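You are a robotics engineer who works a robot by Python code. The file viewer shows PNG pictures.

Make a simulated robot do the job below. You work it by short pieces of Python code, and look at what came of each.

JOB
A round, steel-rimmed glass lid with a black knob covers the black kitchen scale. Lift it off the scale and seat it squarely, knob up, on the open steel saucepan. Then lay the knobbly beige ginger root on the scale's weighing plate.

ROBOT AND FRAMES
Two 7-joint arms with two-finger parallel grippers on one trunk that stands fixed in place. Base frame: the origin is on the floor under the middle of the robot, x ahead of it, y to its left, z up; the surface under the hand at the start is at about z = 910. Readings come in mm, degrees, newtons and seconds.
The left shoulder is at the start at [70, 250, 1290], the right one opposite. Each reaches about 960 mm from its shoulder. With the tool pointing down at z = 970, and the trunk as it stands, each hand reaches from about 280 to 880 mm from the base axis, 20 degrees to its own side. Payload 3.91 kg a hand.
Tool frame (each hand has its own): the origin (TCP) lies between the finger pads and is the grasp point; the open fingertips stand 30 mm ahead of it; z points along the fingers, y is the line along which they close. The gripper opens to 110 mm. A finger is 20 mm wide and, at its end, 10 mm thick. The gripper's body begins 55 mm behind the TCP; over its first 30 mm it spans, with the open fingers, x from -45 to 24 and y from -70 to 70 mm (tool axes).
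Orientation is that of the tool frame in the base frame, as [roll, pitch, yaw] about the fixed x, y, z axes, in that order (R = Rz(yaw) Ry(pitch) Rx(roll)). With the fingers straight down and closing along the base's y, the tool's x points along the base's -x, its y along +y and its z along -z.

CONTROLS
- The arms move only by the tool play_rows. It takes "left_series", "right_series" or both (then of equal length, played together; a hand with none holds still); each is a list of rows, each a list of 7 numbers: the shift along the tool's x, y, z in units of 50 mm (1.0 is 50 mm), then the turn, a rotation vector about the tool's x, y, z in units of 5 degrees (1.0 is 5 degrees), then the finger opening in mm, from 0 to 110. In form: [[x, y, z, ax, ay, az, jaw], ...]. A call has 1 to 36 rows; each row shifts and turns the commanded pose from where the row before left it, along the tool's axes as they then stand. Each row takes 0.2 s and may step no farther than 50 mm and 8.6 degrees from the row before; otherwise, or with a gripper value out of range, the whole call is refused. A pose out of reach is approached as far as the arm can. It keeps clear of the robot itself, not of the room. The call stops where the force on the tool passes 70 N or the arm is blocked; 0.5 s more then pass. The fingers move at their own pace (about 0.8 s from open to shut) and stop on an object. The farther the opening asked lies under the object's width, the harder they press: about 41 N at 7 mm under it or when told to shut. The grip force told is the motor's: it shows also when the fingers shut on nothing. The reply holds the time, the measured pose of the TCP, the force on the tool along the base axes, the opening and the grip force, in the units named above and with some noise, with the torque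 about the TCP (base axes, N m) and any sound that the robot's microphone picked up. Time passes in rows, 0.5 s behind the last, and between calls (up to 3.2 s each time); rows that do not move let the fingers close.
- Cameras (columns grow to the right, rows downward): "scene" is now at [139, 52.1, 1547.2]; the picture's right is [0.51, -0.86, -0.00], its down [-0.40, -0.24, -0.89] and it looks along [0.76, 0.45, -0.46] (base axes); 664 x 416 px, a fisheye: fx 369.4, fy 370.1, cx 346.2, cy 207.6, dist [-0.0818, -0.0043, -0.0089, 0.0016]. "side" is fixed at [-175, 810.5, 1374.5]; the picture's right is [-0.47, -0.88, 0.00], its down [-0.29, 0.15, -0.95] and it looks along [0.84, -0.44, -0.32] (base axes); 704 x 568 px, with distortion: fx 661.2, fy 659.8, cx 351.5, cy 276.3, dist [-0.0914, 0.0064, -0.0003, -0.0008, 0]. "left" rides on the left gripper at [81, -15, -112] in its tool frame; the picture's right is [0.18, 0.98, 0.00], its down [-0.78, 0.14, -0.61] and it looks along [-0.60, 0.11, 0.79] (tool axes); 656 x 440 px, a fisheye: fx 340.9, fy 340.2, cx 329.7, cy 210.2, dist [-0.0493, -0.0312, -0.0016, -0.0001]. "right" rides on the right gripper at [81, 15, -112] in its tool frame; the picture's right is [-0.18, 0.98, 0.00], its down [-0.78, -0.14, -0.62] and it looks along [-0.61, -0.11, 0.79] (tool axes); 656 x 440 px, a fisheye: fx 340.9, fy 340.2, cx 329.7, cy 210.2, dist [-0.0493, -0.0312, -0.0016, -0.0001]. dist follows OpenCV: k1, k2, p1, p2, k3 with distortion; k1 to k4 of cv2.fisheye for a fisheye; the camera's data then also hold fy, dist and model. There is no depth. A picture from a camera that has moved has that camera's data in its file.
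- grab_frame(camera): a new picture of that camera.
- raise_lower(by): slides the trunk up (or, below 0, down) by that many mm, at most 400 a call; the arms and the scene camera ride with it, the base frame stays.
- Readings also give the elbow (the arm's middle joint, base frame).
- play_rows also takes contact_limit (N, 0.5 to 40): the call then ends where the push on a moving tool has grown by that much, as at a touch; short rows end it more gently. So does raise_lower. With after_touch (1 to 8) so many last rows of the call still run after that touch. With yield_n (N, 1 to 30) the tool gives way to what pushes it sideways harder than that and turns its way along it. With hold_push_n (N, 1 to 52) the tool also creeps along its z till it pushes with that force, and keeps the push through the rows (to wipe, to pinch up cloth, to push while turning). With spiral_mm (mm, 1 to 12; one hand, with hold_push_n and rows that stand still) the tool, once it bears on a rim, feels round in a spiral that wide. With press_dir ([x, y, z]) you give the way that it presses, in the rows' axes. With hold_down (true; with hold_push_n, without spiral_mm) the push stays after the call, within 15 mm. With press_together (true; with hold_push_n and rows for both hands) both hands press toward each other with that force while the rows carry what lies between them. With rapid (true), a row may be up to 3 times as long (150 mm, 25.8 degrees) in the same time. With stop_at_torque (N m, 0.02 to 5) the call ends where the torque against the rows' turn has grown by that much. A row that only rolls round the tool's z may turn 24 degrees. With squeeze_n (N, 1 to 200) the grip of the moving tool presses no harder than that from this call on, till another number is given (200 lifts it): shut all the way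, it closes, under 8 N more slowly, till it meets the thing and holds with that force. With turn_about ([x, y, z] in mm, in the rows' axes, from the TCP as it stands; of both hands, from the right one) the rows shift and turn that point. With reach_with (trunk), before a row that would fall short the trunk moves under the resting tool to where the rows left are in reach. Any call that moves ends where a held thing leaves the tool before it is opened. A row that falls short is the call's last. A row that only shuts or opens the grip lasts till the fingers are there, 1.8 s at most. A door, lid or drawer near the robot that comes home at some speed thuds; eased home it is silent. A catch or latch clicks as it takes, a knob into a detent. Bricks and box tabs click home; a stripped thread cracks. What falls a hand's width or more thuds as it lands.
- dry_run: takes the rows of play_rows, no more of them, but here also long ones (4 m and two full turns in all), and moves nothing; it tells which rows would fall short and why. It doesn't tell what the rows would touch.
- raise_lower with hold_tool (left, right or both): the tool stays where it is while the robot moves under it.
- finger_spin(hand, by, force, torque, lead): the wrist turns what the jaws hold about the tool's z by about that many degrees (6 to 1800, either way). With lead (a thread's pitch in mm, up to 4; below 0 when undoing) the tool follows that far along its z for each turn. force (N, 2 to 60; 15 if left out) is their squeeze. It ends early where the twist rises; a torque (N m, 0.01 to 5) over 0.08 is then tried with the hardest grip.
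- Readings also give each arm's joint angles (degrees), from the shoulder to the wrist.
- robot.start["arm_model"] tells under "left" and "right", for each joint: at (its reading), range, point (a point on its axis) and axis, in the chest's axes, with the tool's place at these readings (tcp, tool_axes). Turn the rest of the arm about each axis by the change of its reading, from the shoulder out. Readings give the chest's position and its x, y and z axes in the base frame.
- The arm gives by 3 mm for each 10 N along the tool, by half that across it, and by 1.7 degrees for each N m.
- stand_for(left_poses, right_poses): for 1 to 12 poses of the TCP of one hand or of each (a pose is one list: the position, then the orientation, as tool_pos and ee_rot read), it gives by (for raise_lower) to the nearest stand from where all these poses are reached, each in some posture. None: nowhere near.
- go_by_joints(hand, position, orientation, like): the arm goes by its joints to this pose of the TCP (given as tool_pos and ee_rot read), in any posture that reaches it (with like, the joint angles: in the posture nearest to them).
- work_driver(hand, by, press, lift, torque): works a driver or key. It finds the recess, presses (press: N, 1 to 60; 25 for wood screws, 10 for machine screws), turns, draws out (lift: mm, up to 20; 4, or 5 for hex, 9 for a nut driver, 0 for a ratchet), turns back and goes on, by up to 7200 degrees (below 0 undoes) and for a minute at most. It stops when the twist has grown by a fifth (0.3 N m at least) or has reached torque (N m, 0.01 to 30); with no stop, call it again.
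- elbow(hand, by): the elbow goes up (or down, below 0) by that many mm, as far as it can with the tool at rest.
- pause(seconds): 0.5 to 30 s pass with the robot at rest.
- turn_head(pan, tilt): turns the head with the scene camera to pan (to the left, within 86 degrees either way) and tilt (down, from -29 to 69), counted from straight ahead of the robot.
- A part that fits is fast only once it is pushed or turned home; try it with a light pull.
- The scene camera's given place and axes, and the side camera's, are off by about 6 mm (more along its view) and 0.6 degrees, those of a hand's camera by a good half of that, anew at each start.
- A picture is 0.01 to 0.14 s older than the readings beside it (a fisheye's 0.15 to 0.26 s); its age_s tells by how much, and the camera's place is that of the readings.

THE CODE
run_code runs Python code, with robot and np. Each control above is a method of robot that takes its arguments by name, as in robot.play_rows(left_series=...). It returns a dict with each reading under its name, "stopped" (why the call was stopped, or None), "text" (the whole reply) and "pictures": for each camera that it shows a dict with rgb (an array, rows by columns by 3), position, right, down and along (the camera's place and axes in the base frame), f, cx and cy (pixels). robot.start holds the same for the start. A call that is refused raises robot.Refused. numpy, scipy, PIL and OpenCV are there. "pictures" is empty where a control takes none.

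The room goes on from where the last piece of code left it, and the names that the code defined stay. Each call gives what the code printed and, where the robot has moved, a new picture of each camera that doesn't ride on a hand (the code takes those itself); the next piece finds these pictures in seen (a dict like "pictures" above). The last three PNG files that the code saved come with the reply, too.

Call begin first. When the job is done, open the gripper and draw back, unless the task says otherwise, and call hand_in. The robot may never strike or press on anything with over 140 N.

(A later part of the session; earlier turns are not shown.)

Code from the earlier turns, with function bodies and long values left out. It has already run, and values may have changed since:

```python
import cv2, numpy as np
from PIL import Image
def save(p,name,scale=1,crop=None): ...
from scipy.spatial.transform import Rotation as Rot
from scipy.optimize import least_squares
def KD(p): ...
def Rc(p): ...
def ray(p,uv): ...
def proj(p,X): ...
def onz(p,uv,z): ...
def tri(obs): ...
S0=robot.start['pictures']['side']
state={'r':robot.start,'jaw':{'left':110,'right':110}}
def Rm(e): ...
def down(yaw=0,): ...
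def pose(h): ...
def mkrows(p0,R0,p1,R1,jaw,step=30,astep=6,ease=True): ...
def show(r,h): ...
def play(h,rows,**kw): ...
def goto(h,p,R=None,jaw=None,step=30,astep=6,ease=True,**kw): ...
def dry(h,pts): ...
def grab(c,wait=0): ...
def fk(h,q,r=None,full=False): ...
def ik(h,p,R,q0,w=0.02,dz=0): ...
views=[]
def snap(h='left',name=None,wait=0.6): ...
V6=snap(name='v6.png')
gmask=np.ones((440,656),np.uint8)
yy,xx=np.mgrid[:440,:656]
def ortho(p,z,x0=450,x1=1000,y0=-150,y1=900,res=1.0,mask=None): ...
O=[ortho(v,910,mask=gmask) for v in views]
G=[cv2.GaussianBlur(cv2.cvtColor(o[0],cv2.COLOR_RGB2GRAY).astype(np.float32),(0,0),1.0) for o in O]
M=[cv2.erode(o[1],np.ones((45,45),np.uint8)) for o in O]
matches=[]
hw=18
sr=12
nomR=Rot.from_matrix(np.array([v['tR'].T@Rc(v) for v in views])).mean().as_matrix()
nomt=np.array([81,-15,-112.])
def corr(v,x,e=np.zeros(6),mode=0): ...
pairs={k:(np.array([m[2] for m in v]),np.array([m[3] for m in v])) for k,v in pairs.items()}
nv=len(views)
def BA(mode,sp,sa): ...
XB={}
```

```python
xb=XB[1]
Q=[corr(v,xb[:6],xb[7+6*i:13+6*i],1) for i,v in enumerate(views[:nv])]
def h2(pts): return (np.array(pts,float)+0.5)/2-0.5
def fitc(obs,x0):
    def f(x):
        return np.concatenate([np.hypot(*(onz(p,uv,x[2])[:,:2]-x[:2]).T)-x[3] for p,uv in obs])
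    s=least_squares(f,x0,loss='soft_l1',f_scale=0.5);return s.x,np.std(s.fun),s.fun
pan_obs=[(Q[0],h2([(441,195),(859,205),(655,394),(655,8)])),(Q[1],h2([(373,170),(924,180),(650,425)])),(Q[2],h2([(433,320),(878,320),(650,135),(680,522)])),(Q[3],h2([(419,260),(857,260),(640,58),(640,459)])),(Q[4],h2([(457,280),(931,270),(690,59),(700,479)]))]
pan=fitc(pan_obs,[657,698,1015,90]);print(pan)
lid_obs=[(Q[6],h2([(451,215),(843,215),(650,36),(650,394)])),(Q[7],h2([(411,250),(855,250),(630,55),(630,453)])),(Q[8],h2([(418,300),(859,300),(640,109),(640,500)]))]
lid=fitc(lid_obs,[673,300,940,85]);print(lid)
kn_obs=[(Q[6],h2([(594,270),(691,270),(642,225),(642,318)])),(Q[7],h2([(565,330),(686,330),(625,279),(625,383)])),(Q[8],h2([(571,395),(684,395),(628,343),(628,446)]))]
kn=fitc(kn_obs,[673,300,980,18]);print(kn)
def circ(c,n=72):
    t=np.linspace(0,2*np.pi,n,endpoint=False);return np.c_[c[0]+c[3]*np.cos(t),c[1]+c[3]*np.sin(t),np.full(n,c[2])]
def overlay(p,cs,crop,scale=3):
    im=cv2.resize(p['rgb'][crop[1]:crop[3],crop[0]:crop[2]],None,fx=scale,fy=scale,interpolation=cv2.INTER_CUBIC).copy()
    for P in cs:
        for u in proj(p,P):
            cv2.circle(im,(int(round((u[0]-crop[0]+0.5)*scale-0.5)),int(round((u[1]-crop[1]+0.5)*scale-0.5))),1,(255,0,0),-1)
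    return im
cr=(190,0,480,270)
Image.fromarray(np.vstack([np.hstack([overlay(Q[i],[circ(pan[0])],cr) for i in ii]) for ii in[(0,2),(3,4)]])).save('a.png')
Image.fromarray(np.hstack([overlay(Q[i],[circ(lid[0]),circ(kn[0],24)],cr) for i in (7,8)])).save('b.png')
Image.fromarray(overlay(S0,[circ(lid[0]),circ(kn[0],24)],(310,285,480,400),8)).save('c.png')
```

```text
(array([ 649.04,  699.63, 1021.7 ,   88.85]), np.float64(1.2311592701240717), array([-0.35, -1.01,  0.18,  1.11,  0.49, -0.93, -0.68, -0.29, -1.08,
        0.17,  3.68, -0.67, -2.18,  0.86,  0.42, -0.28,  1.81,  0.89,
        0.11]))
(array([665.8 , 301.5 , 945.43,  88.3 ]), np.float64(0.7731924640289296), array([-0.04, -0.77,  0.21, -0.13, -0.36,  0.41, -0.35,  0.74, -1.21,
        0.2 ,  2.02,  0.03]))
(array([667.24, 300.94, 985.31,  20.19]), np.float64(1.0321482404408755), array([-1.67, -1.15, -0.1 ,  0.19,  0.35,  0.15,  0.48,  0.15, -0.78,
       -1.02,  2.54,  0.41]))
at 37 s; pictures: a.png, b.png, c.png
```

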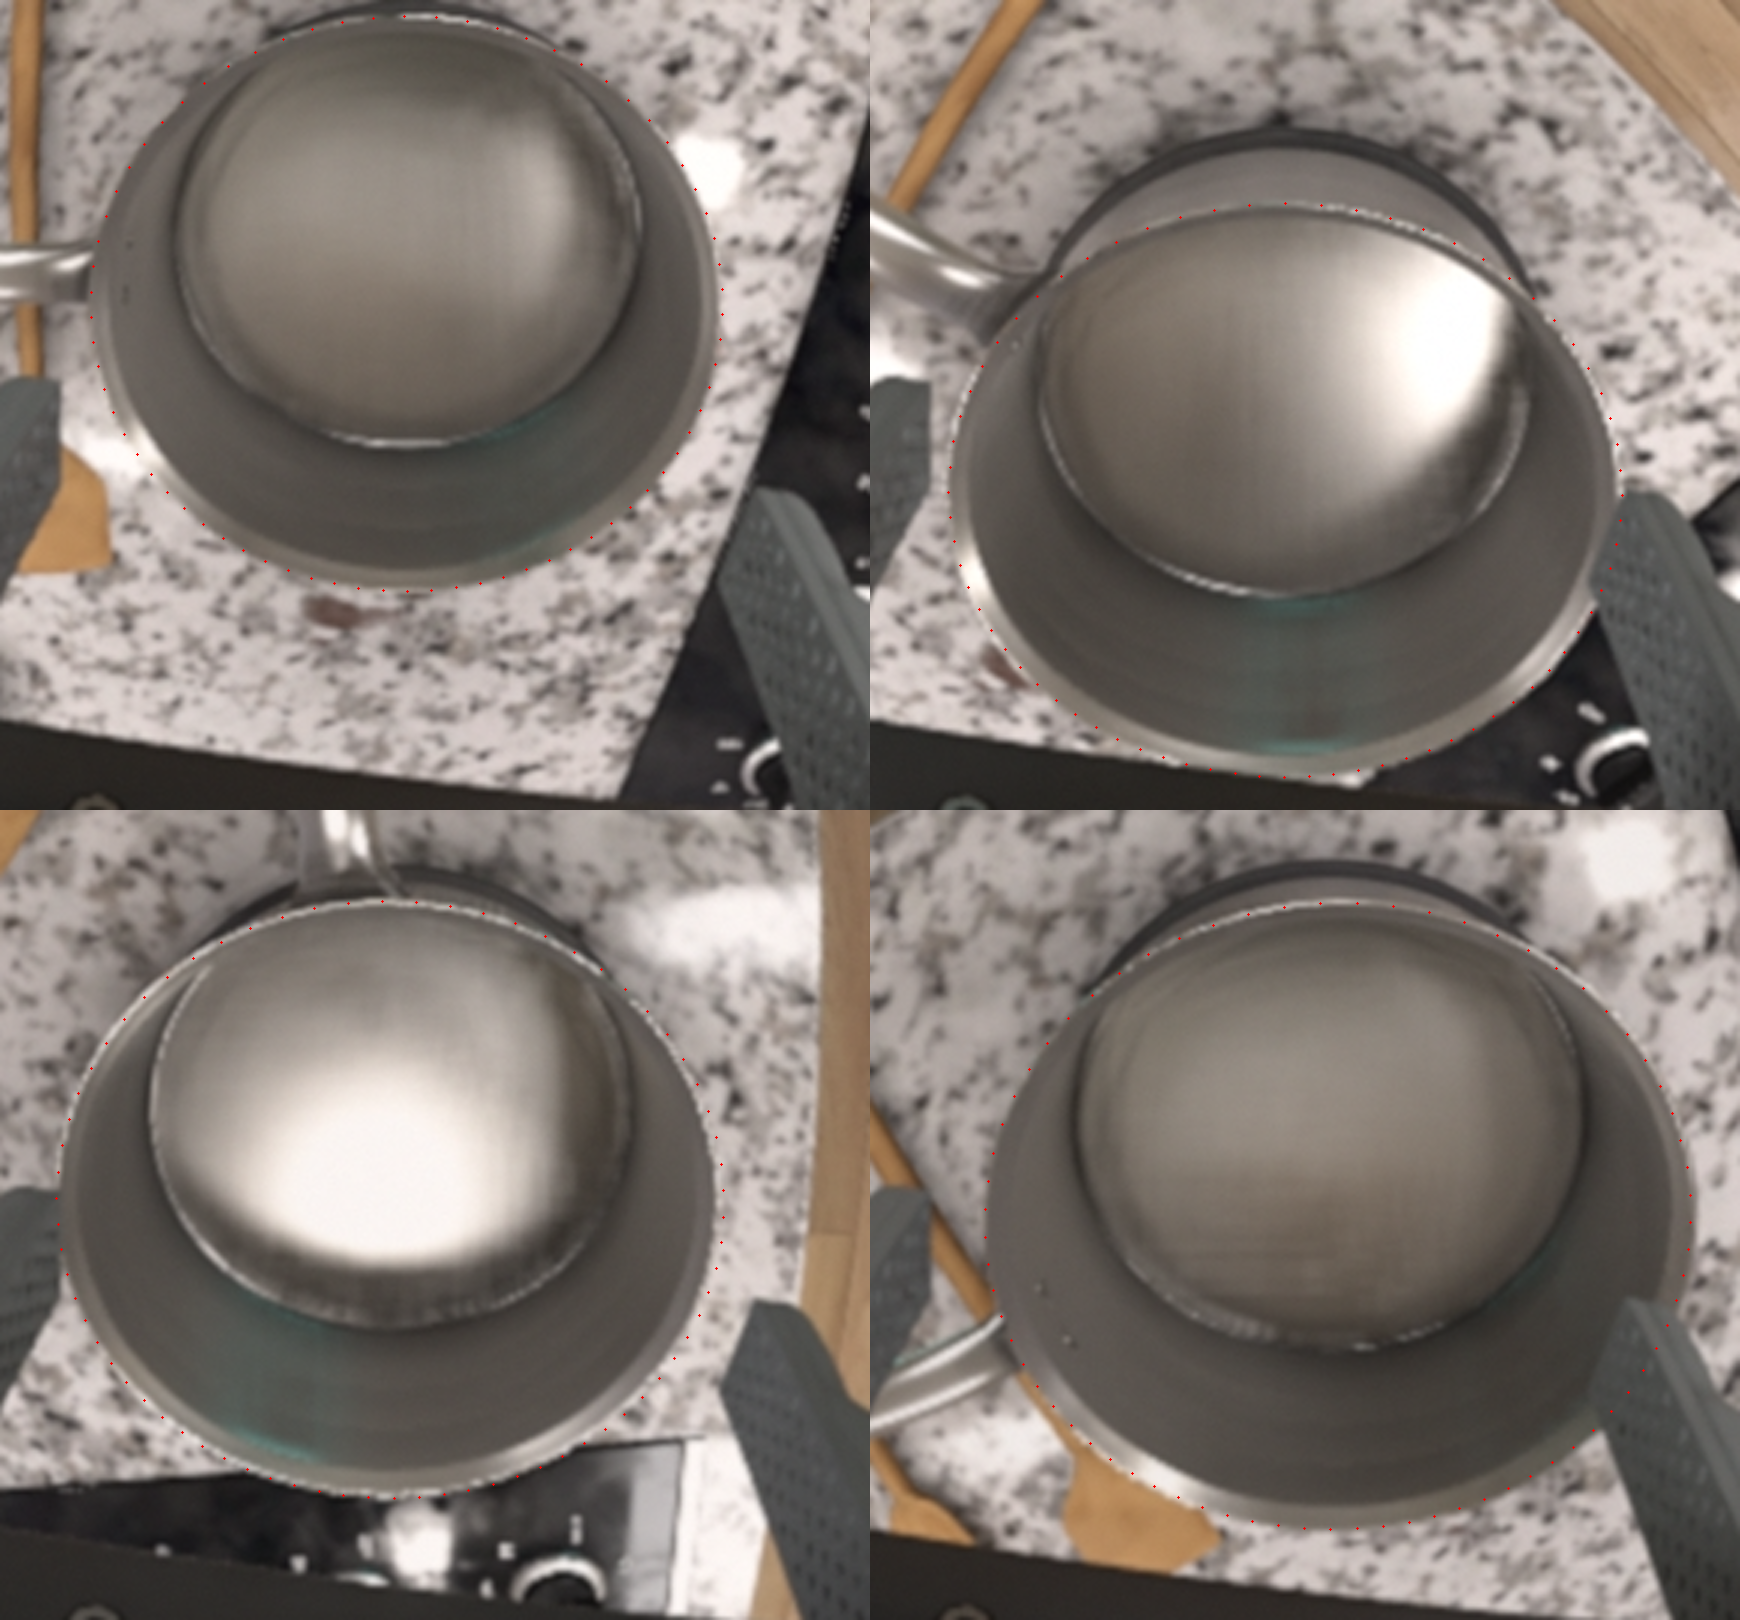

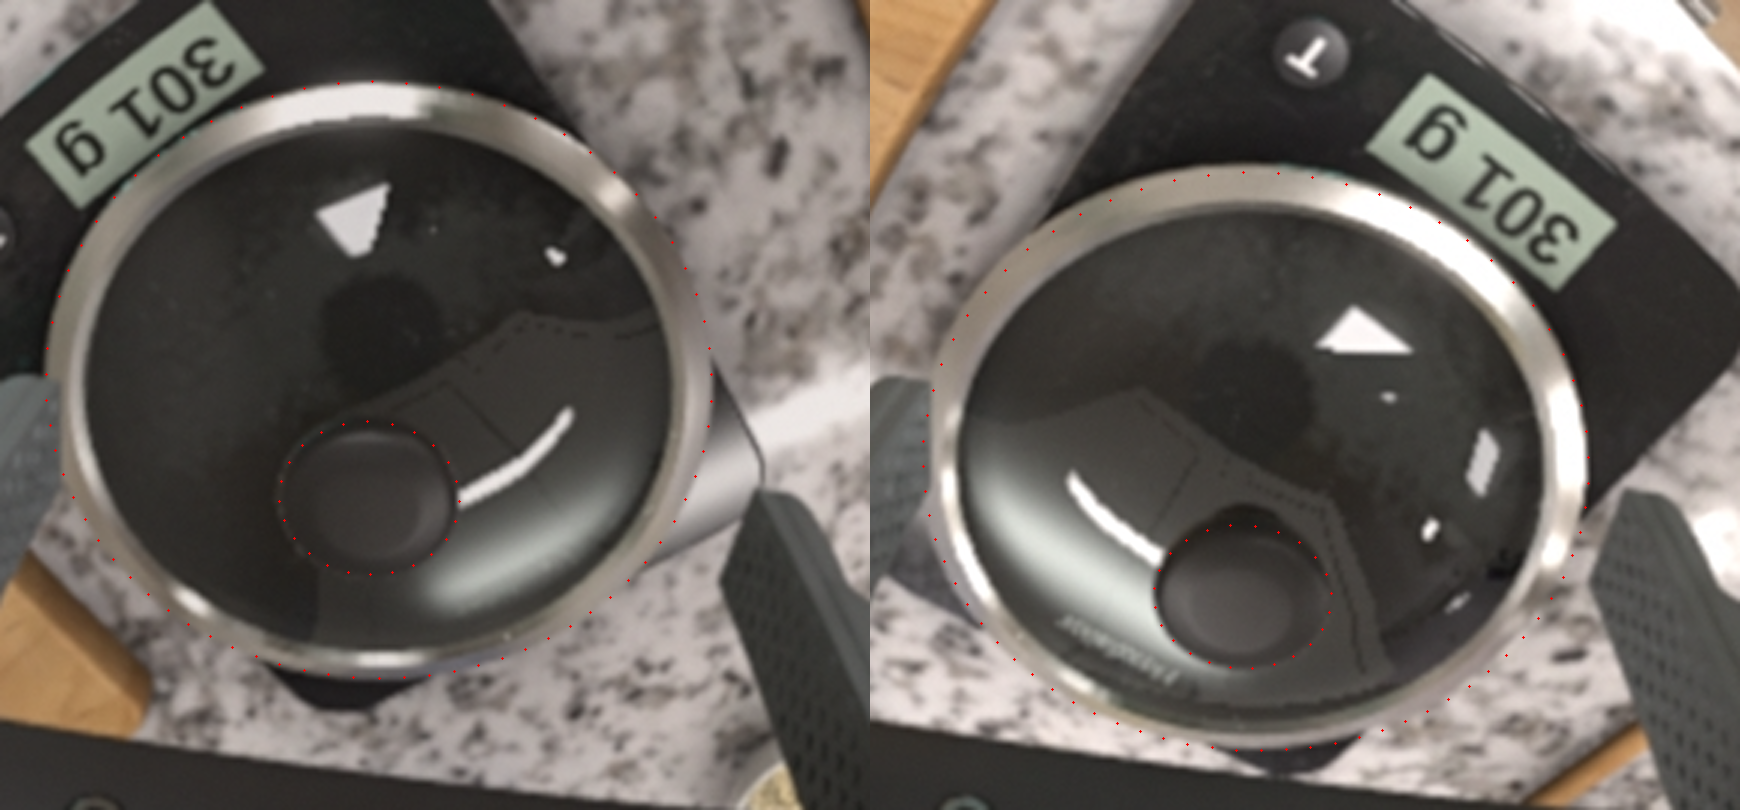

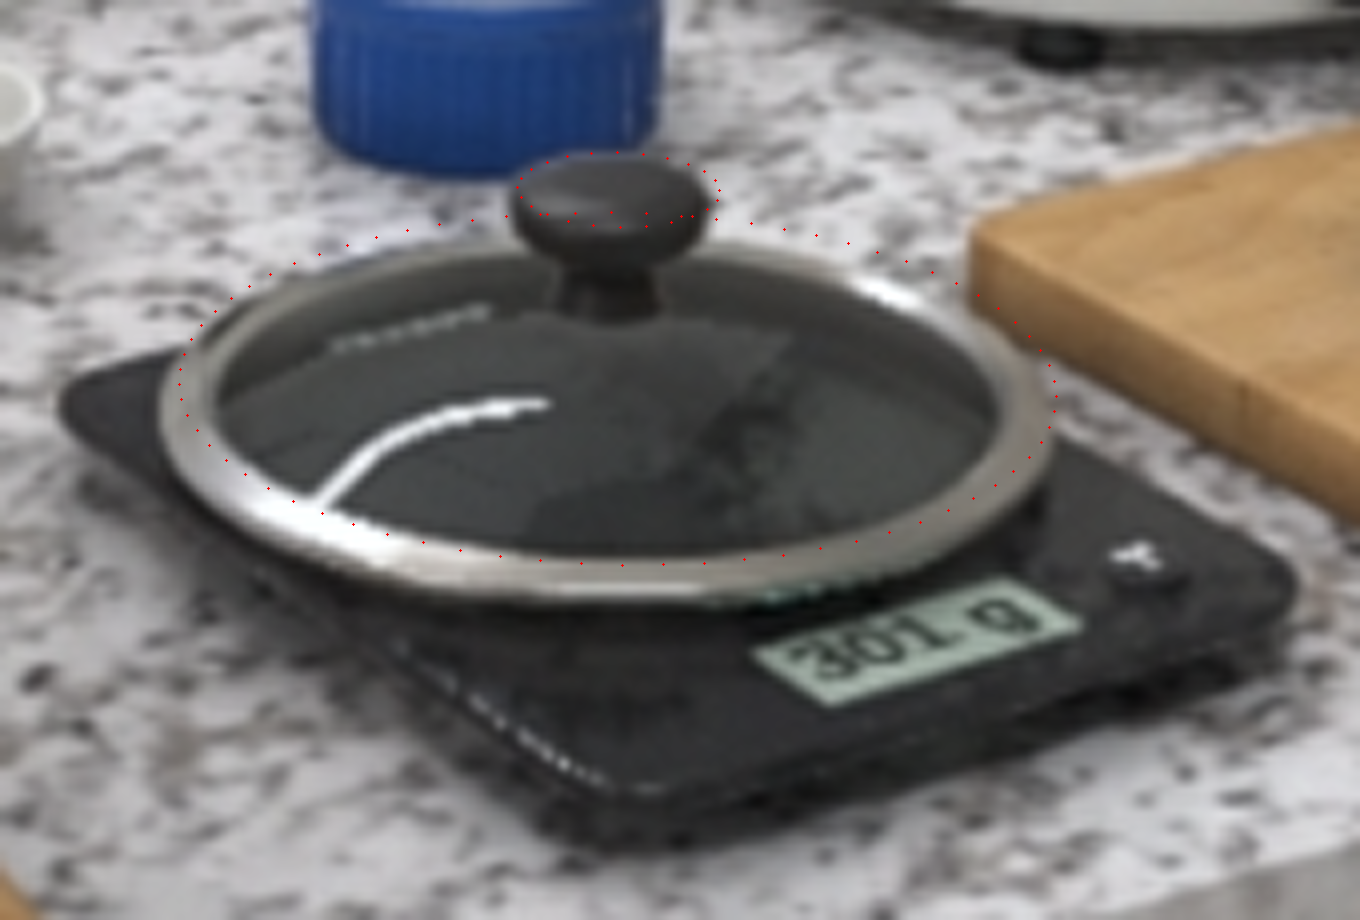

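```python
def cam(v): return corr(v,xb[:6],np.zeros(6),1)
def tips(v,gap):
    P=np.array([[sx*10,sy*(gap/2+k),30] for sx in(1,-1) for sy in(1,-1) for k in (0,10)],float)
    return v['tp']+P@v['tR'].T
q=cam(V6); print((proj(q,tips(V6,110))+0.5)*2-0.5)
Image.fromarray(overlay(q,[tips(V6,110)],(170,100,490,220),5)).save('a.png')
goto('left',(666,301,1050),down(0),jaw=64)
V9=snap(name='v9.png'); print(pose('left'))
Image.fromarray(overlay(cam(V9),[tips(V9,64),circ(kn[0],24),circ(lid[0])],(170,0,490,270),4)).save('b.png')
```

```text
[[876.55 321.88]
 [911.09 329.36]
 [427.81 251.47]
 [389.4  247.77]
 [851.27 386.13]
 [884.65 391.96]
 [427.34 323.25]
 [390.95 318.83]]
stopped: None | {'tool_pos': [667.3, 300.6, 1047.7], 'ee_rot': [179.8, 0.1, -179.6], 'contact_force': [-0.2, -0.2, -0.1], 'wrist_torque': [-0.01, 0.0, -0.03], 'finger_gap': 63.7, 'gripper_force': 0.0, 'joint angles': [78.6, 44.8, -80.1, 84.7, 81.5, -91.0, 39.6], 'elbow': [363.3, 517.3, 1237.9]} t 38.8
  > left joints allow a turn about the tool's z of: [210.0, -130.0]
(array([ 667.2,  300.6, 1047.7]), array([[-1.  , -0.01,  0.  ],
       [-0.01,  1.  ,  0.  ],
       [-0.  ,  0.  , -1.  ]]))
at 39 s; pictures: scene, side, a.png, v9.png, b.png
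```

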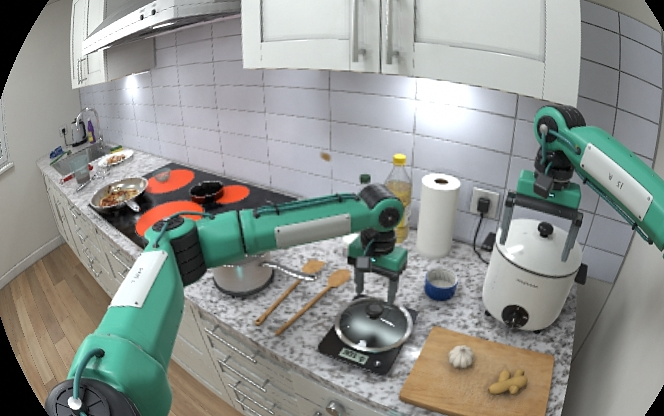

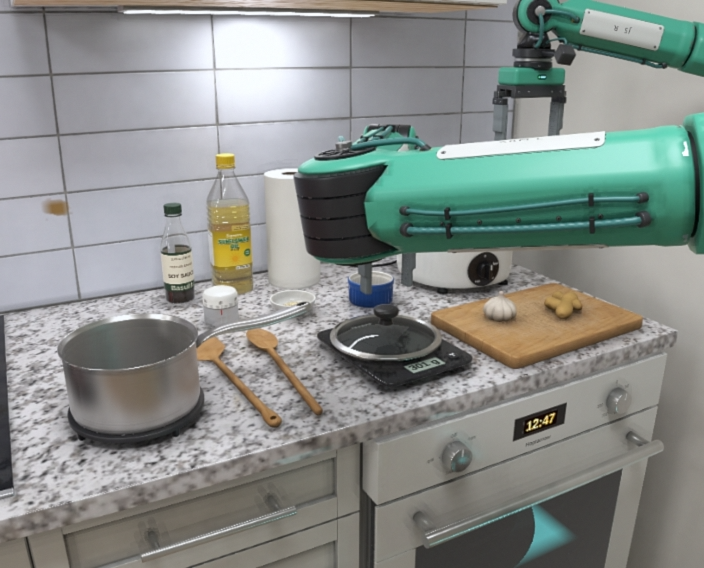

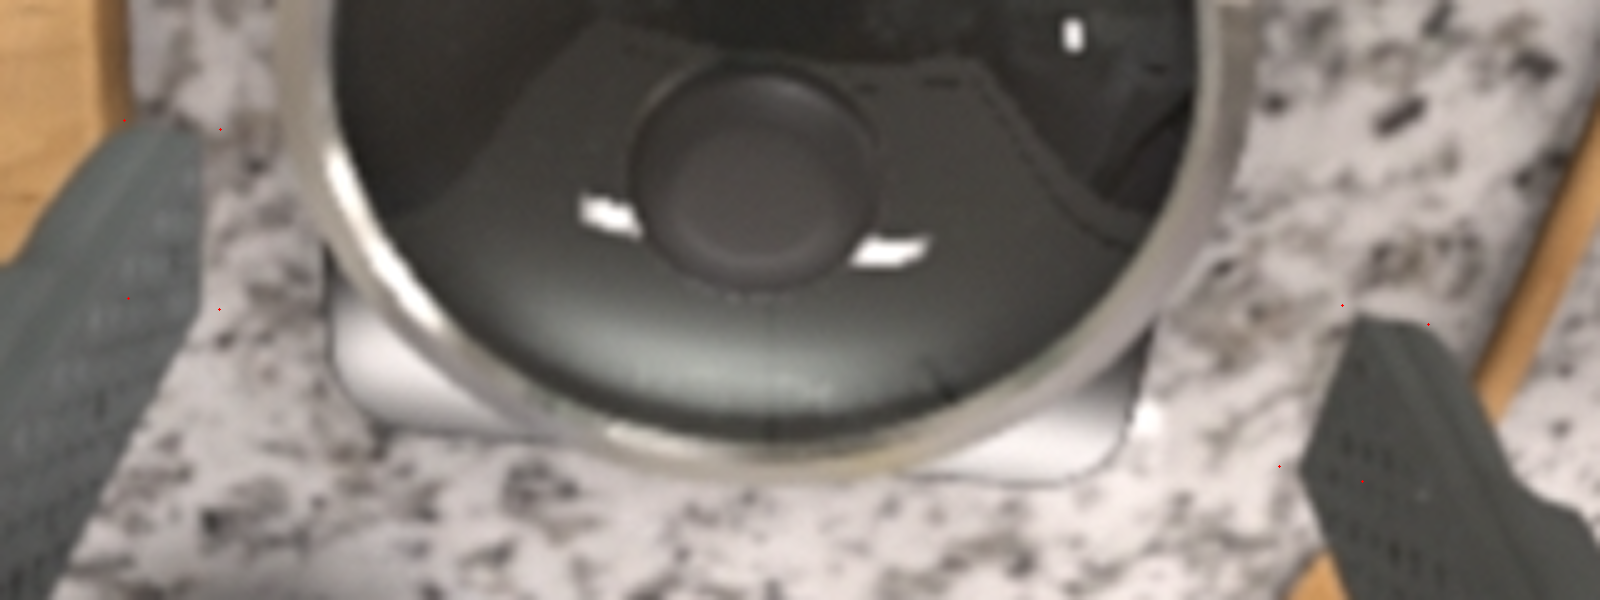

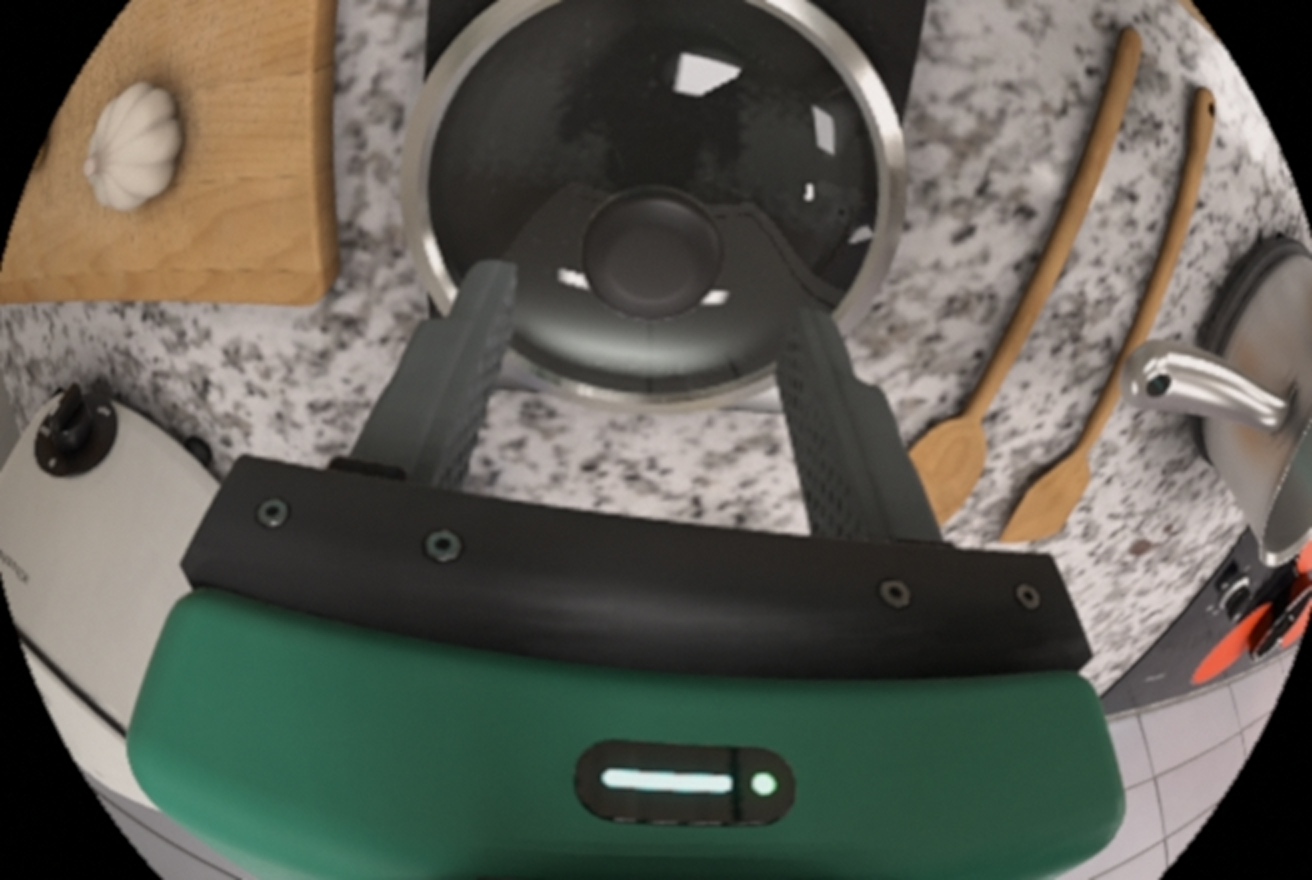

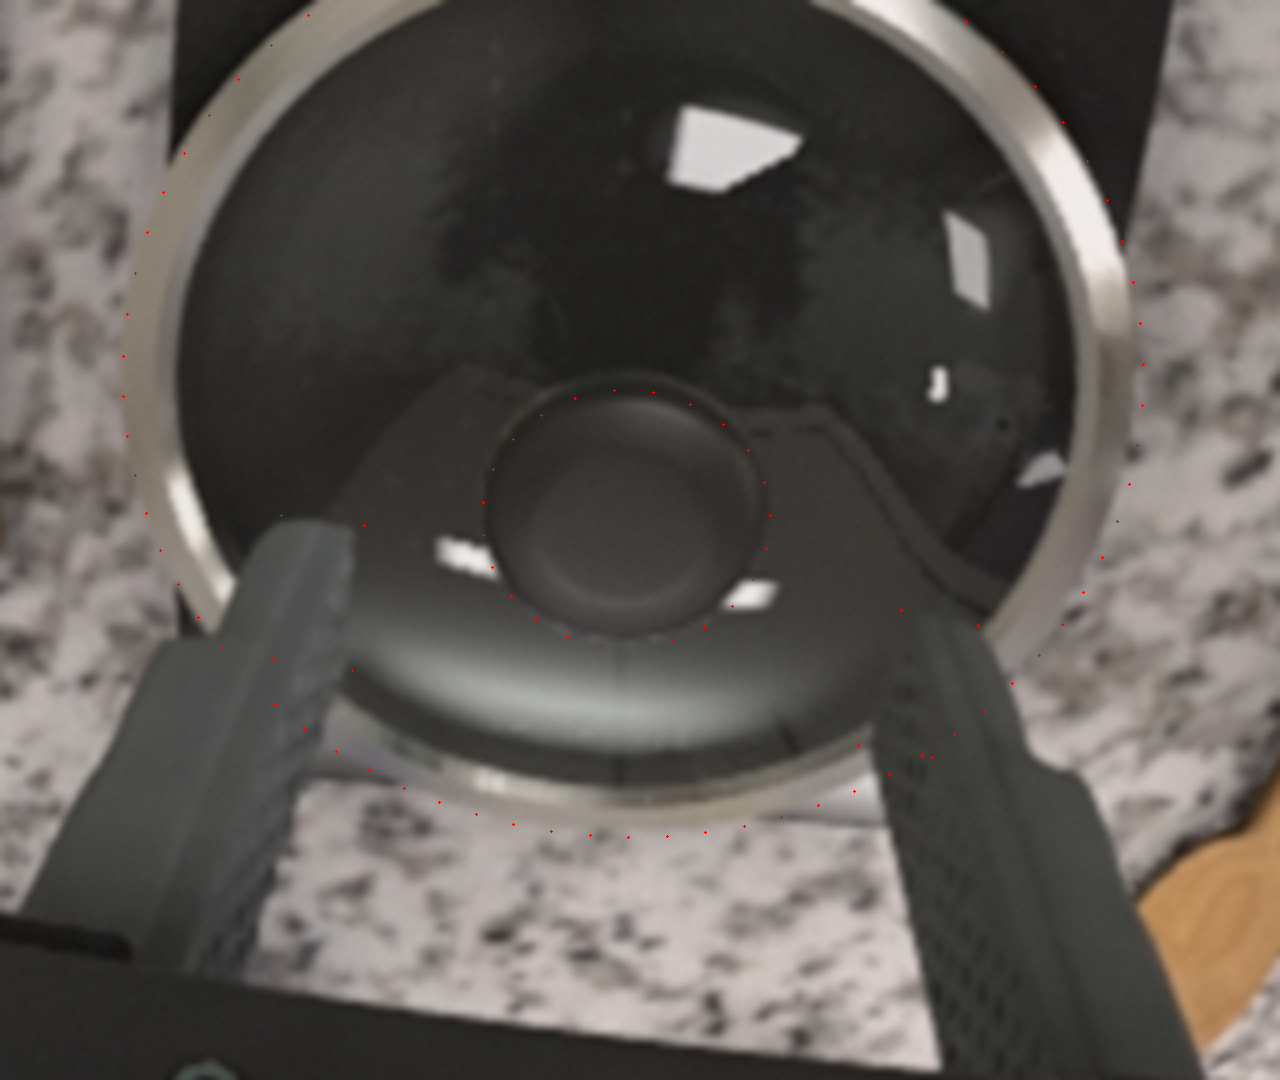

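```python
goto('left',(665.5,300.7,998),down(0),jaw=64,step=8,contact_limit=4)
V10=snap(); print(pose('left'))
Image.fromarray(overlay(cam(V10),[tips(V10,64),circ(kn[0],24),circ(lid[0])],(150,0,510,270),4)).save('b.png')
s=grab('side');save(s,'a.png',8,(310,265,480,400))
```

```text
stopped: None | {'tool_pos': [664.9, 299.7, 1000.3], 'ee_rot': [-179.6, 0.0, 180.0], 'contact_force': [-0.7, 0.1, 0.5], 'wrist_torque': [-0.01, -0.04, 0.01], 'finger_gap': 63.7, 'gripper_force': 0.0, 'joint angles': [74.3, 44.5, -80.7, 83.8, 79.2, -86.6, 38.7], 'elbow': [359.0, 515.7, 1218.3]} t 42.2
  > left joints allow a turn about the tool's z of: [210.0, -130.0]
(array([ 664.9,  299.7, 1000.3]), array([[-1.  ,  0.  , -0.  ],
       [ 0.  ,  1.  , -0.01],
       [ 0.  , -0.01, -1.  ]]))
at 43 s; pictures: scene, side, b.png, a.png
```

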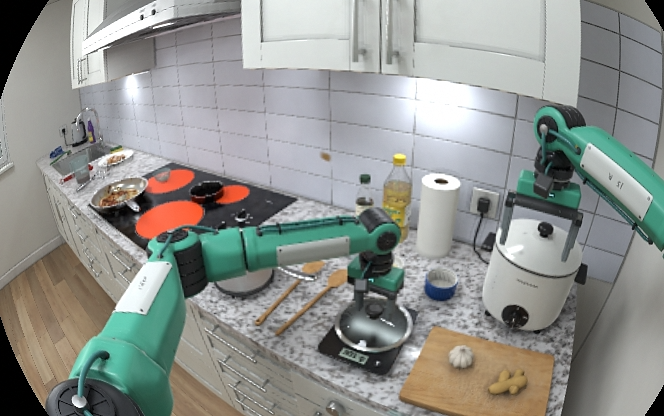

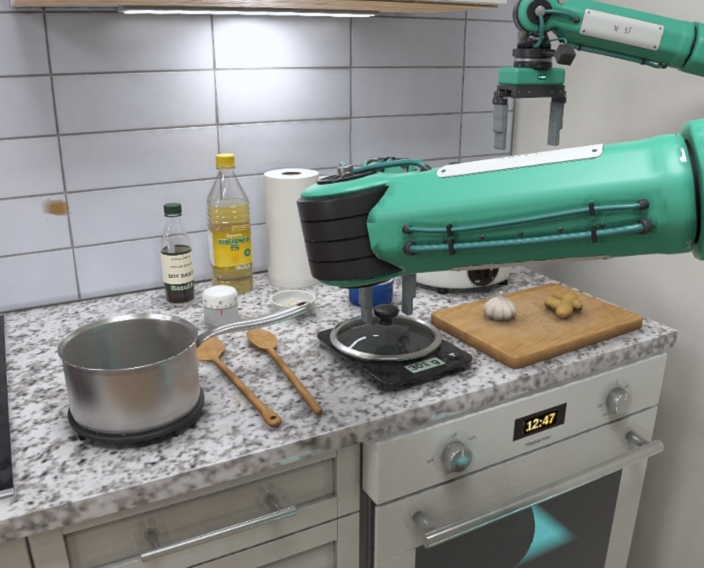

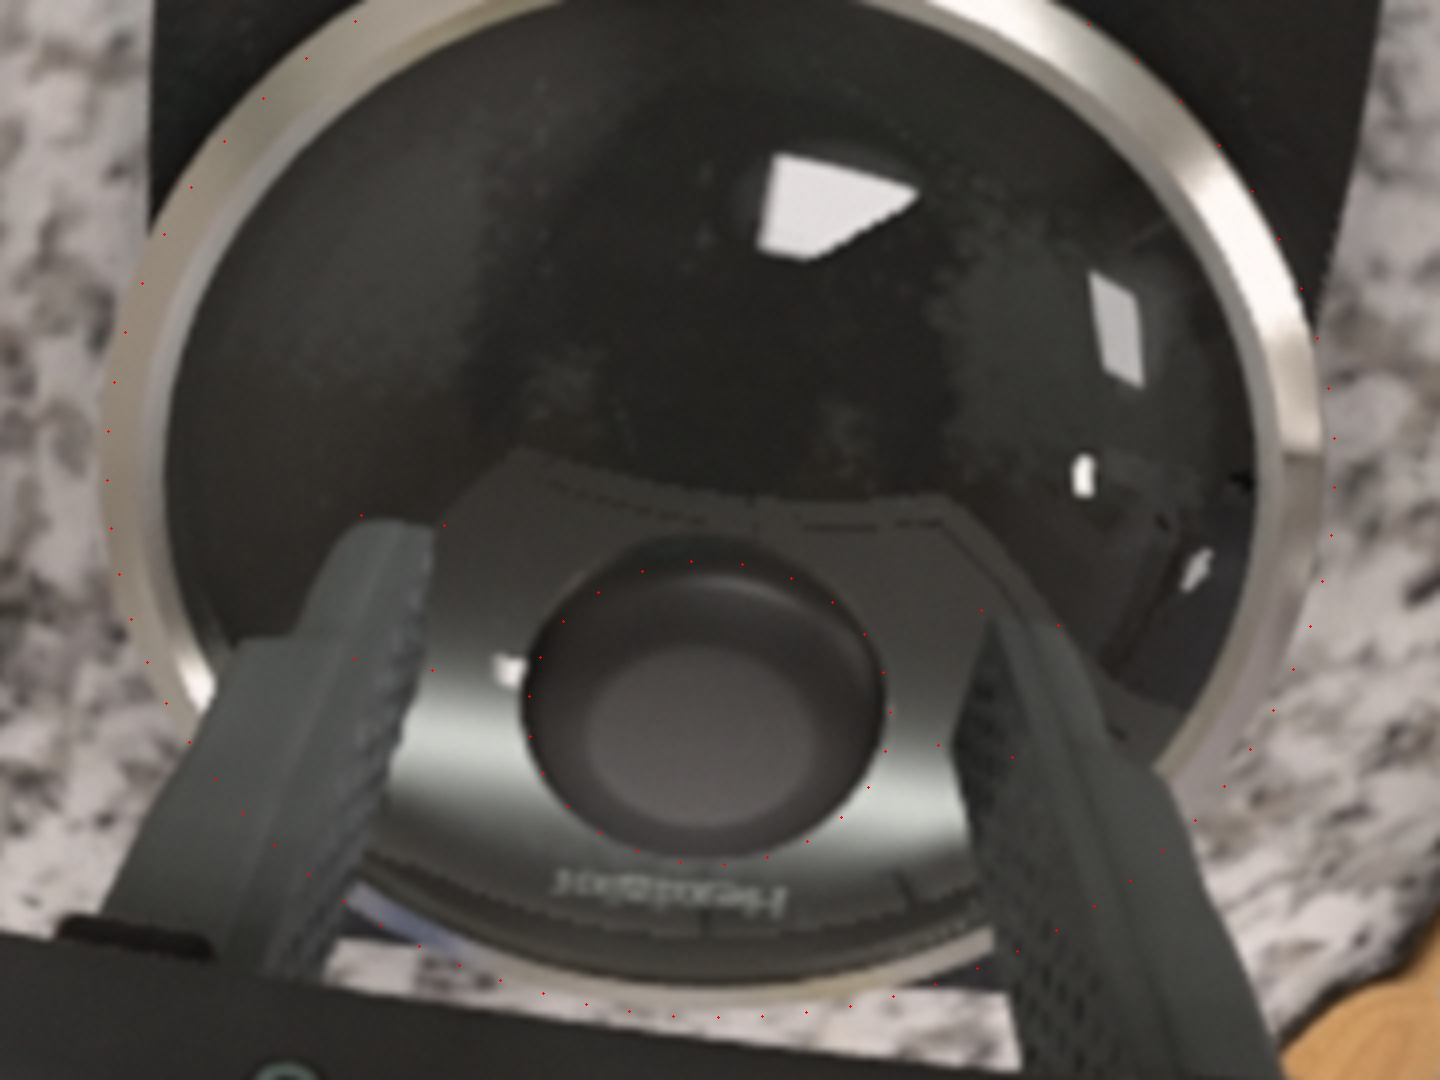

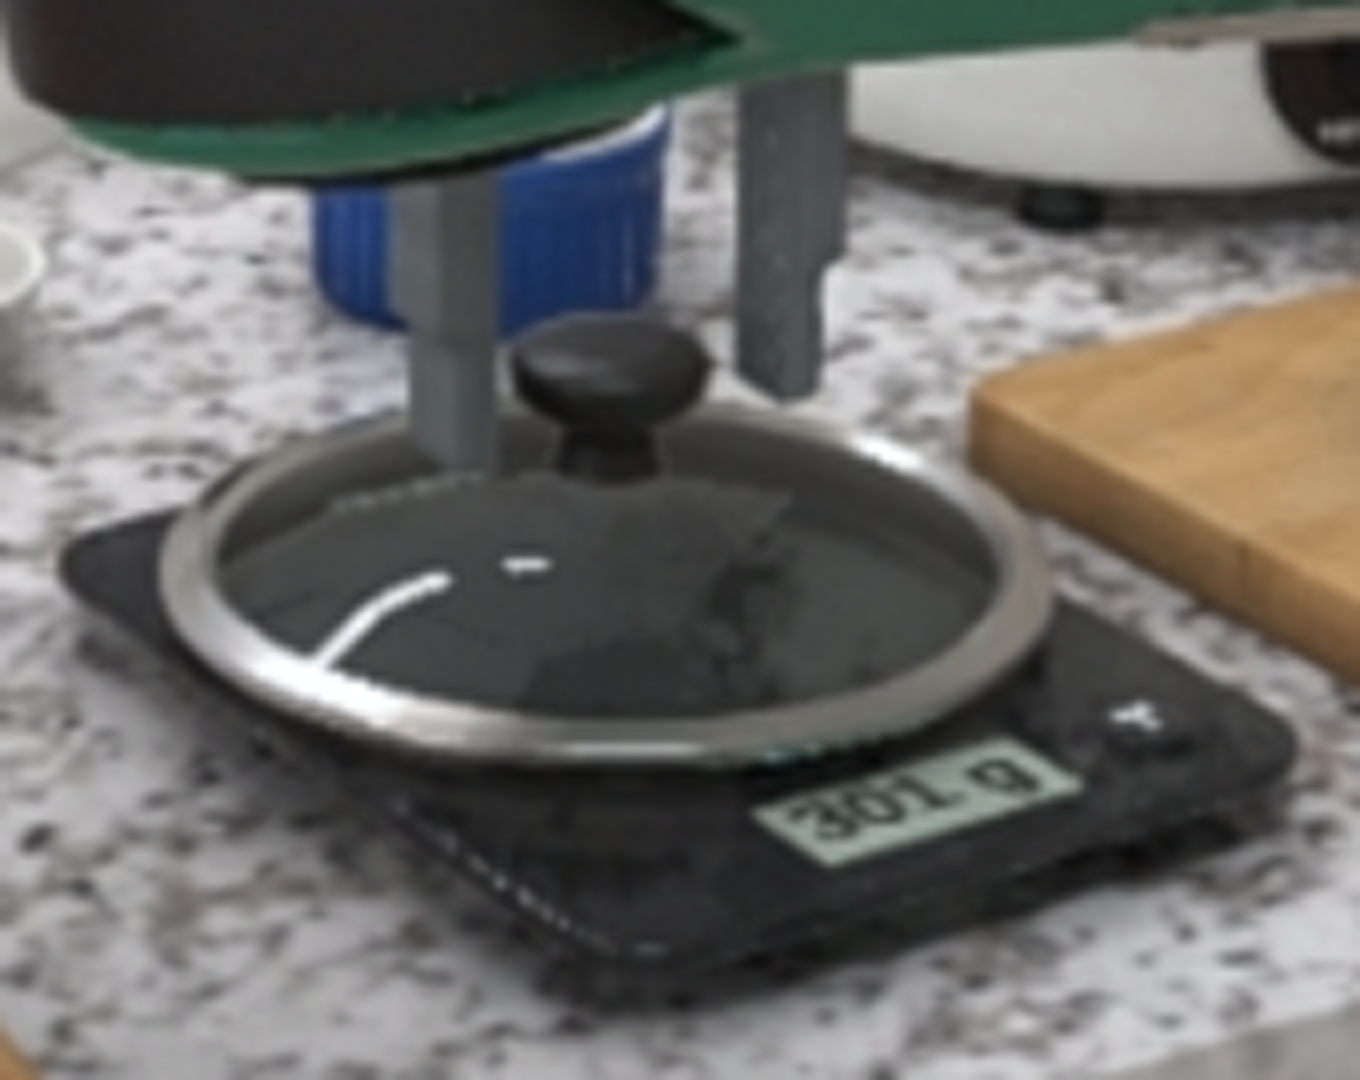

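```python
play('left',[[0,0.5/50,1.5/50,0,0,0,64],[0,0.5/50,1.5/50,0,0,0,64],[0,0,0,0,0,0,46]],contact_limit=4)
play('left',[[0,0,0,0,0,0,0]]+[[0,0,0,0,0,0,0]]*3,squeeze_n=35)
V11=snap(); show(state['r'],'left')
Image.fromarray(overlay(cam(V11),[circ(kn[0],24),circ(lid[0])],(150,0,510,270),4)).save('b.png')
s=grab('side');save(s,'a.png',8,(310,265,480,400))
```

```text
stopped: None | {'tool_pos': [666.7, 301.9, 996.5], 'ee_rot': [-179.6, 0.0, 179.6], 'contact_force': [-0.1, -0.1, 0.1], 'wrist_torque': [0.01, 0.03, -0.01], 'finger_gap': 45.8, 'gripper_force': 0.0, 'joint angles': [74.2, 44.5, -80.7, 83.4, 79.2, -86.4, 37.8], 'elbow': [358.3, 515.2, 1214.3]} t 43.7
  > left joints allow a turn about the tool's z of: [210.0, -130.0]
stopped: None | {'tool_pos': [664.9, 302.8, 997.7], 'ee_rot': [-179.4, -0.1, 179.9], 'contact_force': [0.5, -0.1, 0.8], 'mean force': [0.51, -0.11, 0.49], 'wrist_torque': [0.05, -0.03, -0.04], 'finger_gap': 40.4, 'gripper_force': 32.2, 'joint angles': [74.1, 44.5, -80.6, 83.6, 79.2, -86.4, 38.3], 'elbow': [358.3, 515.2, 1214.3]} t 44.9
  > left joints allow a turn about the tool's z of: [210.0, -130.0]
stopped: None | {'tool_pos': [664.9, 302.8, 997.7], 'ee_rot': [-179.4, -0.1, 179.9], 'contact_force': [0.5, 0.8, 1.2], 'mean force': [0.76, -0.03, 1.2], 'wrist_torque': [0.05, 0.0, -0.03], 'finger_gap': 40.4, 'gripper_force': 32.1, 'joint angles': [74.1, 44.5, -80.6, 83.5, 79.2, -86.4, 38.3], 'elbow': [358.3, 515.2, 1214.3]} t 45.5
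at 46 s; pictures: scene, side, b.png, a.png
```

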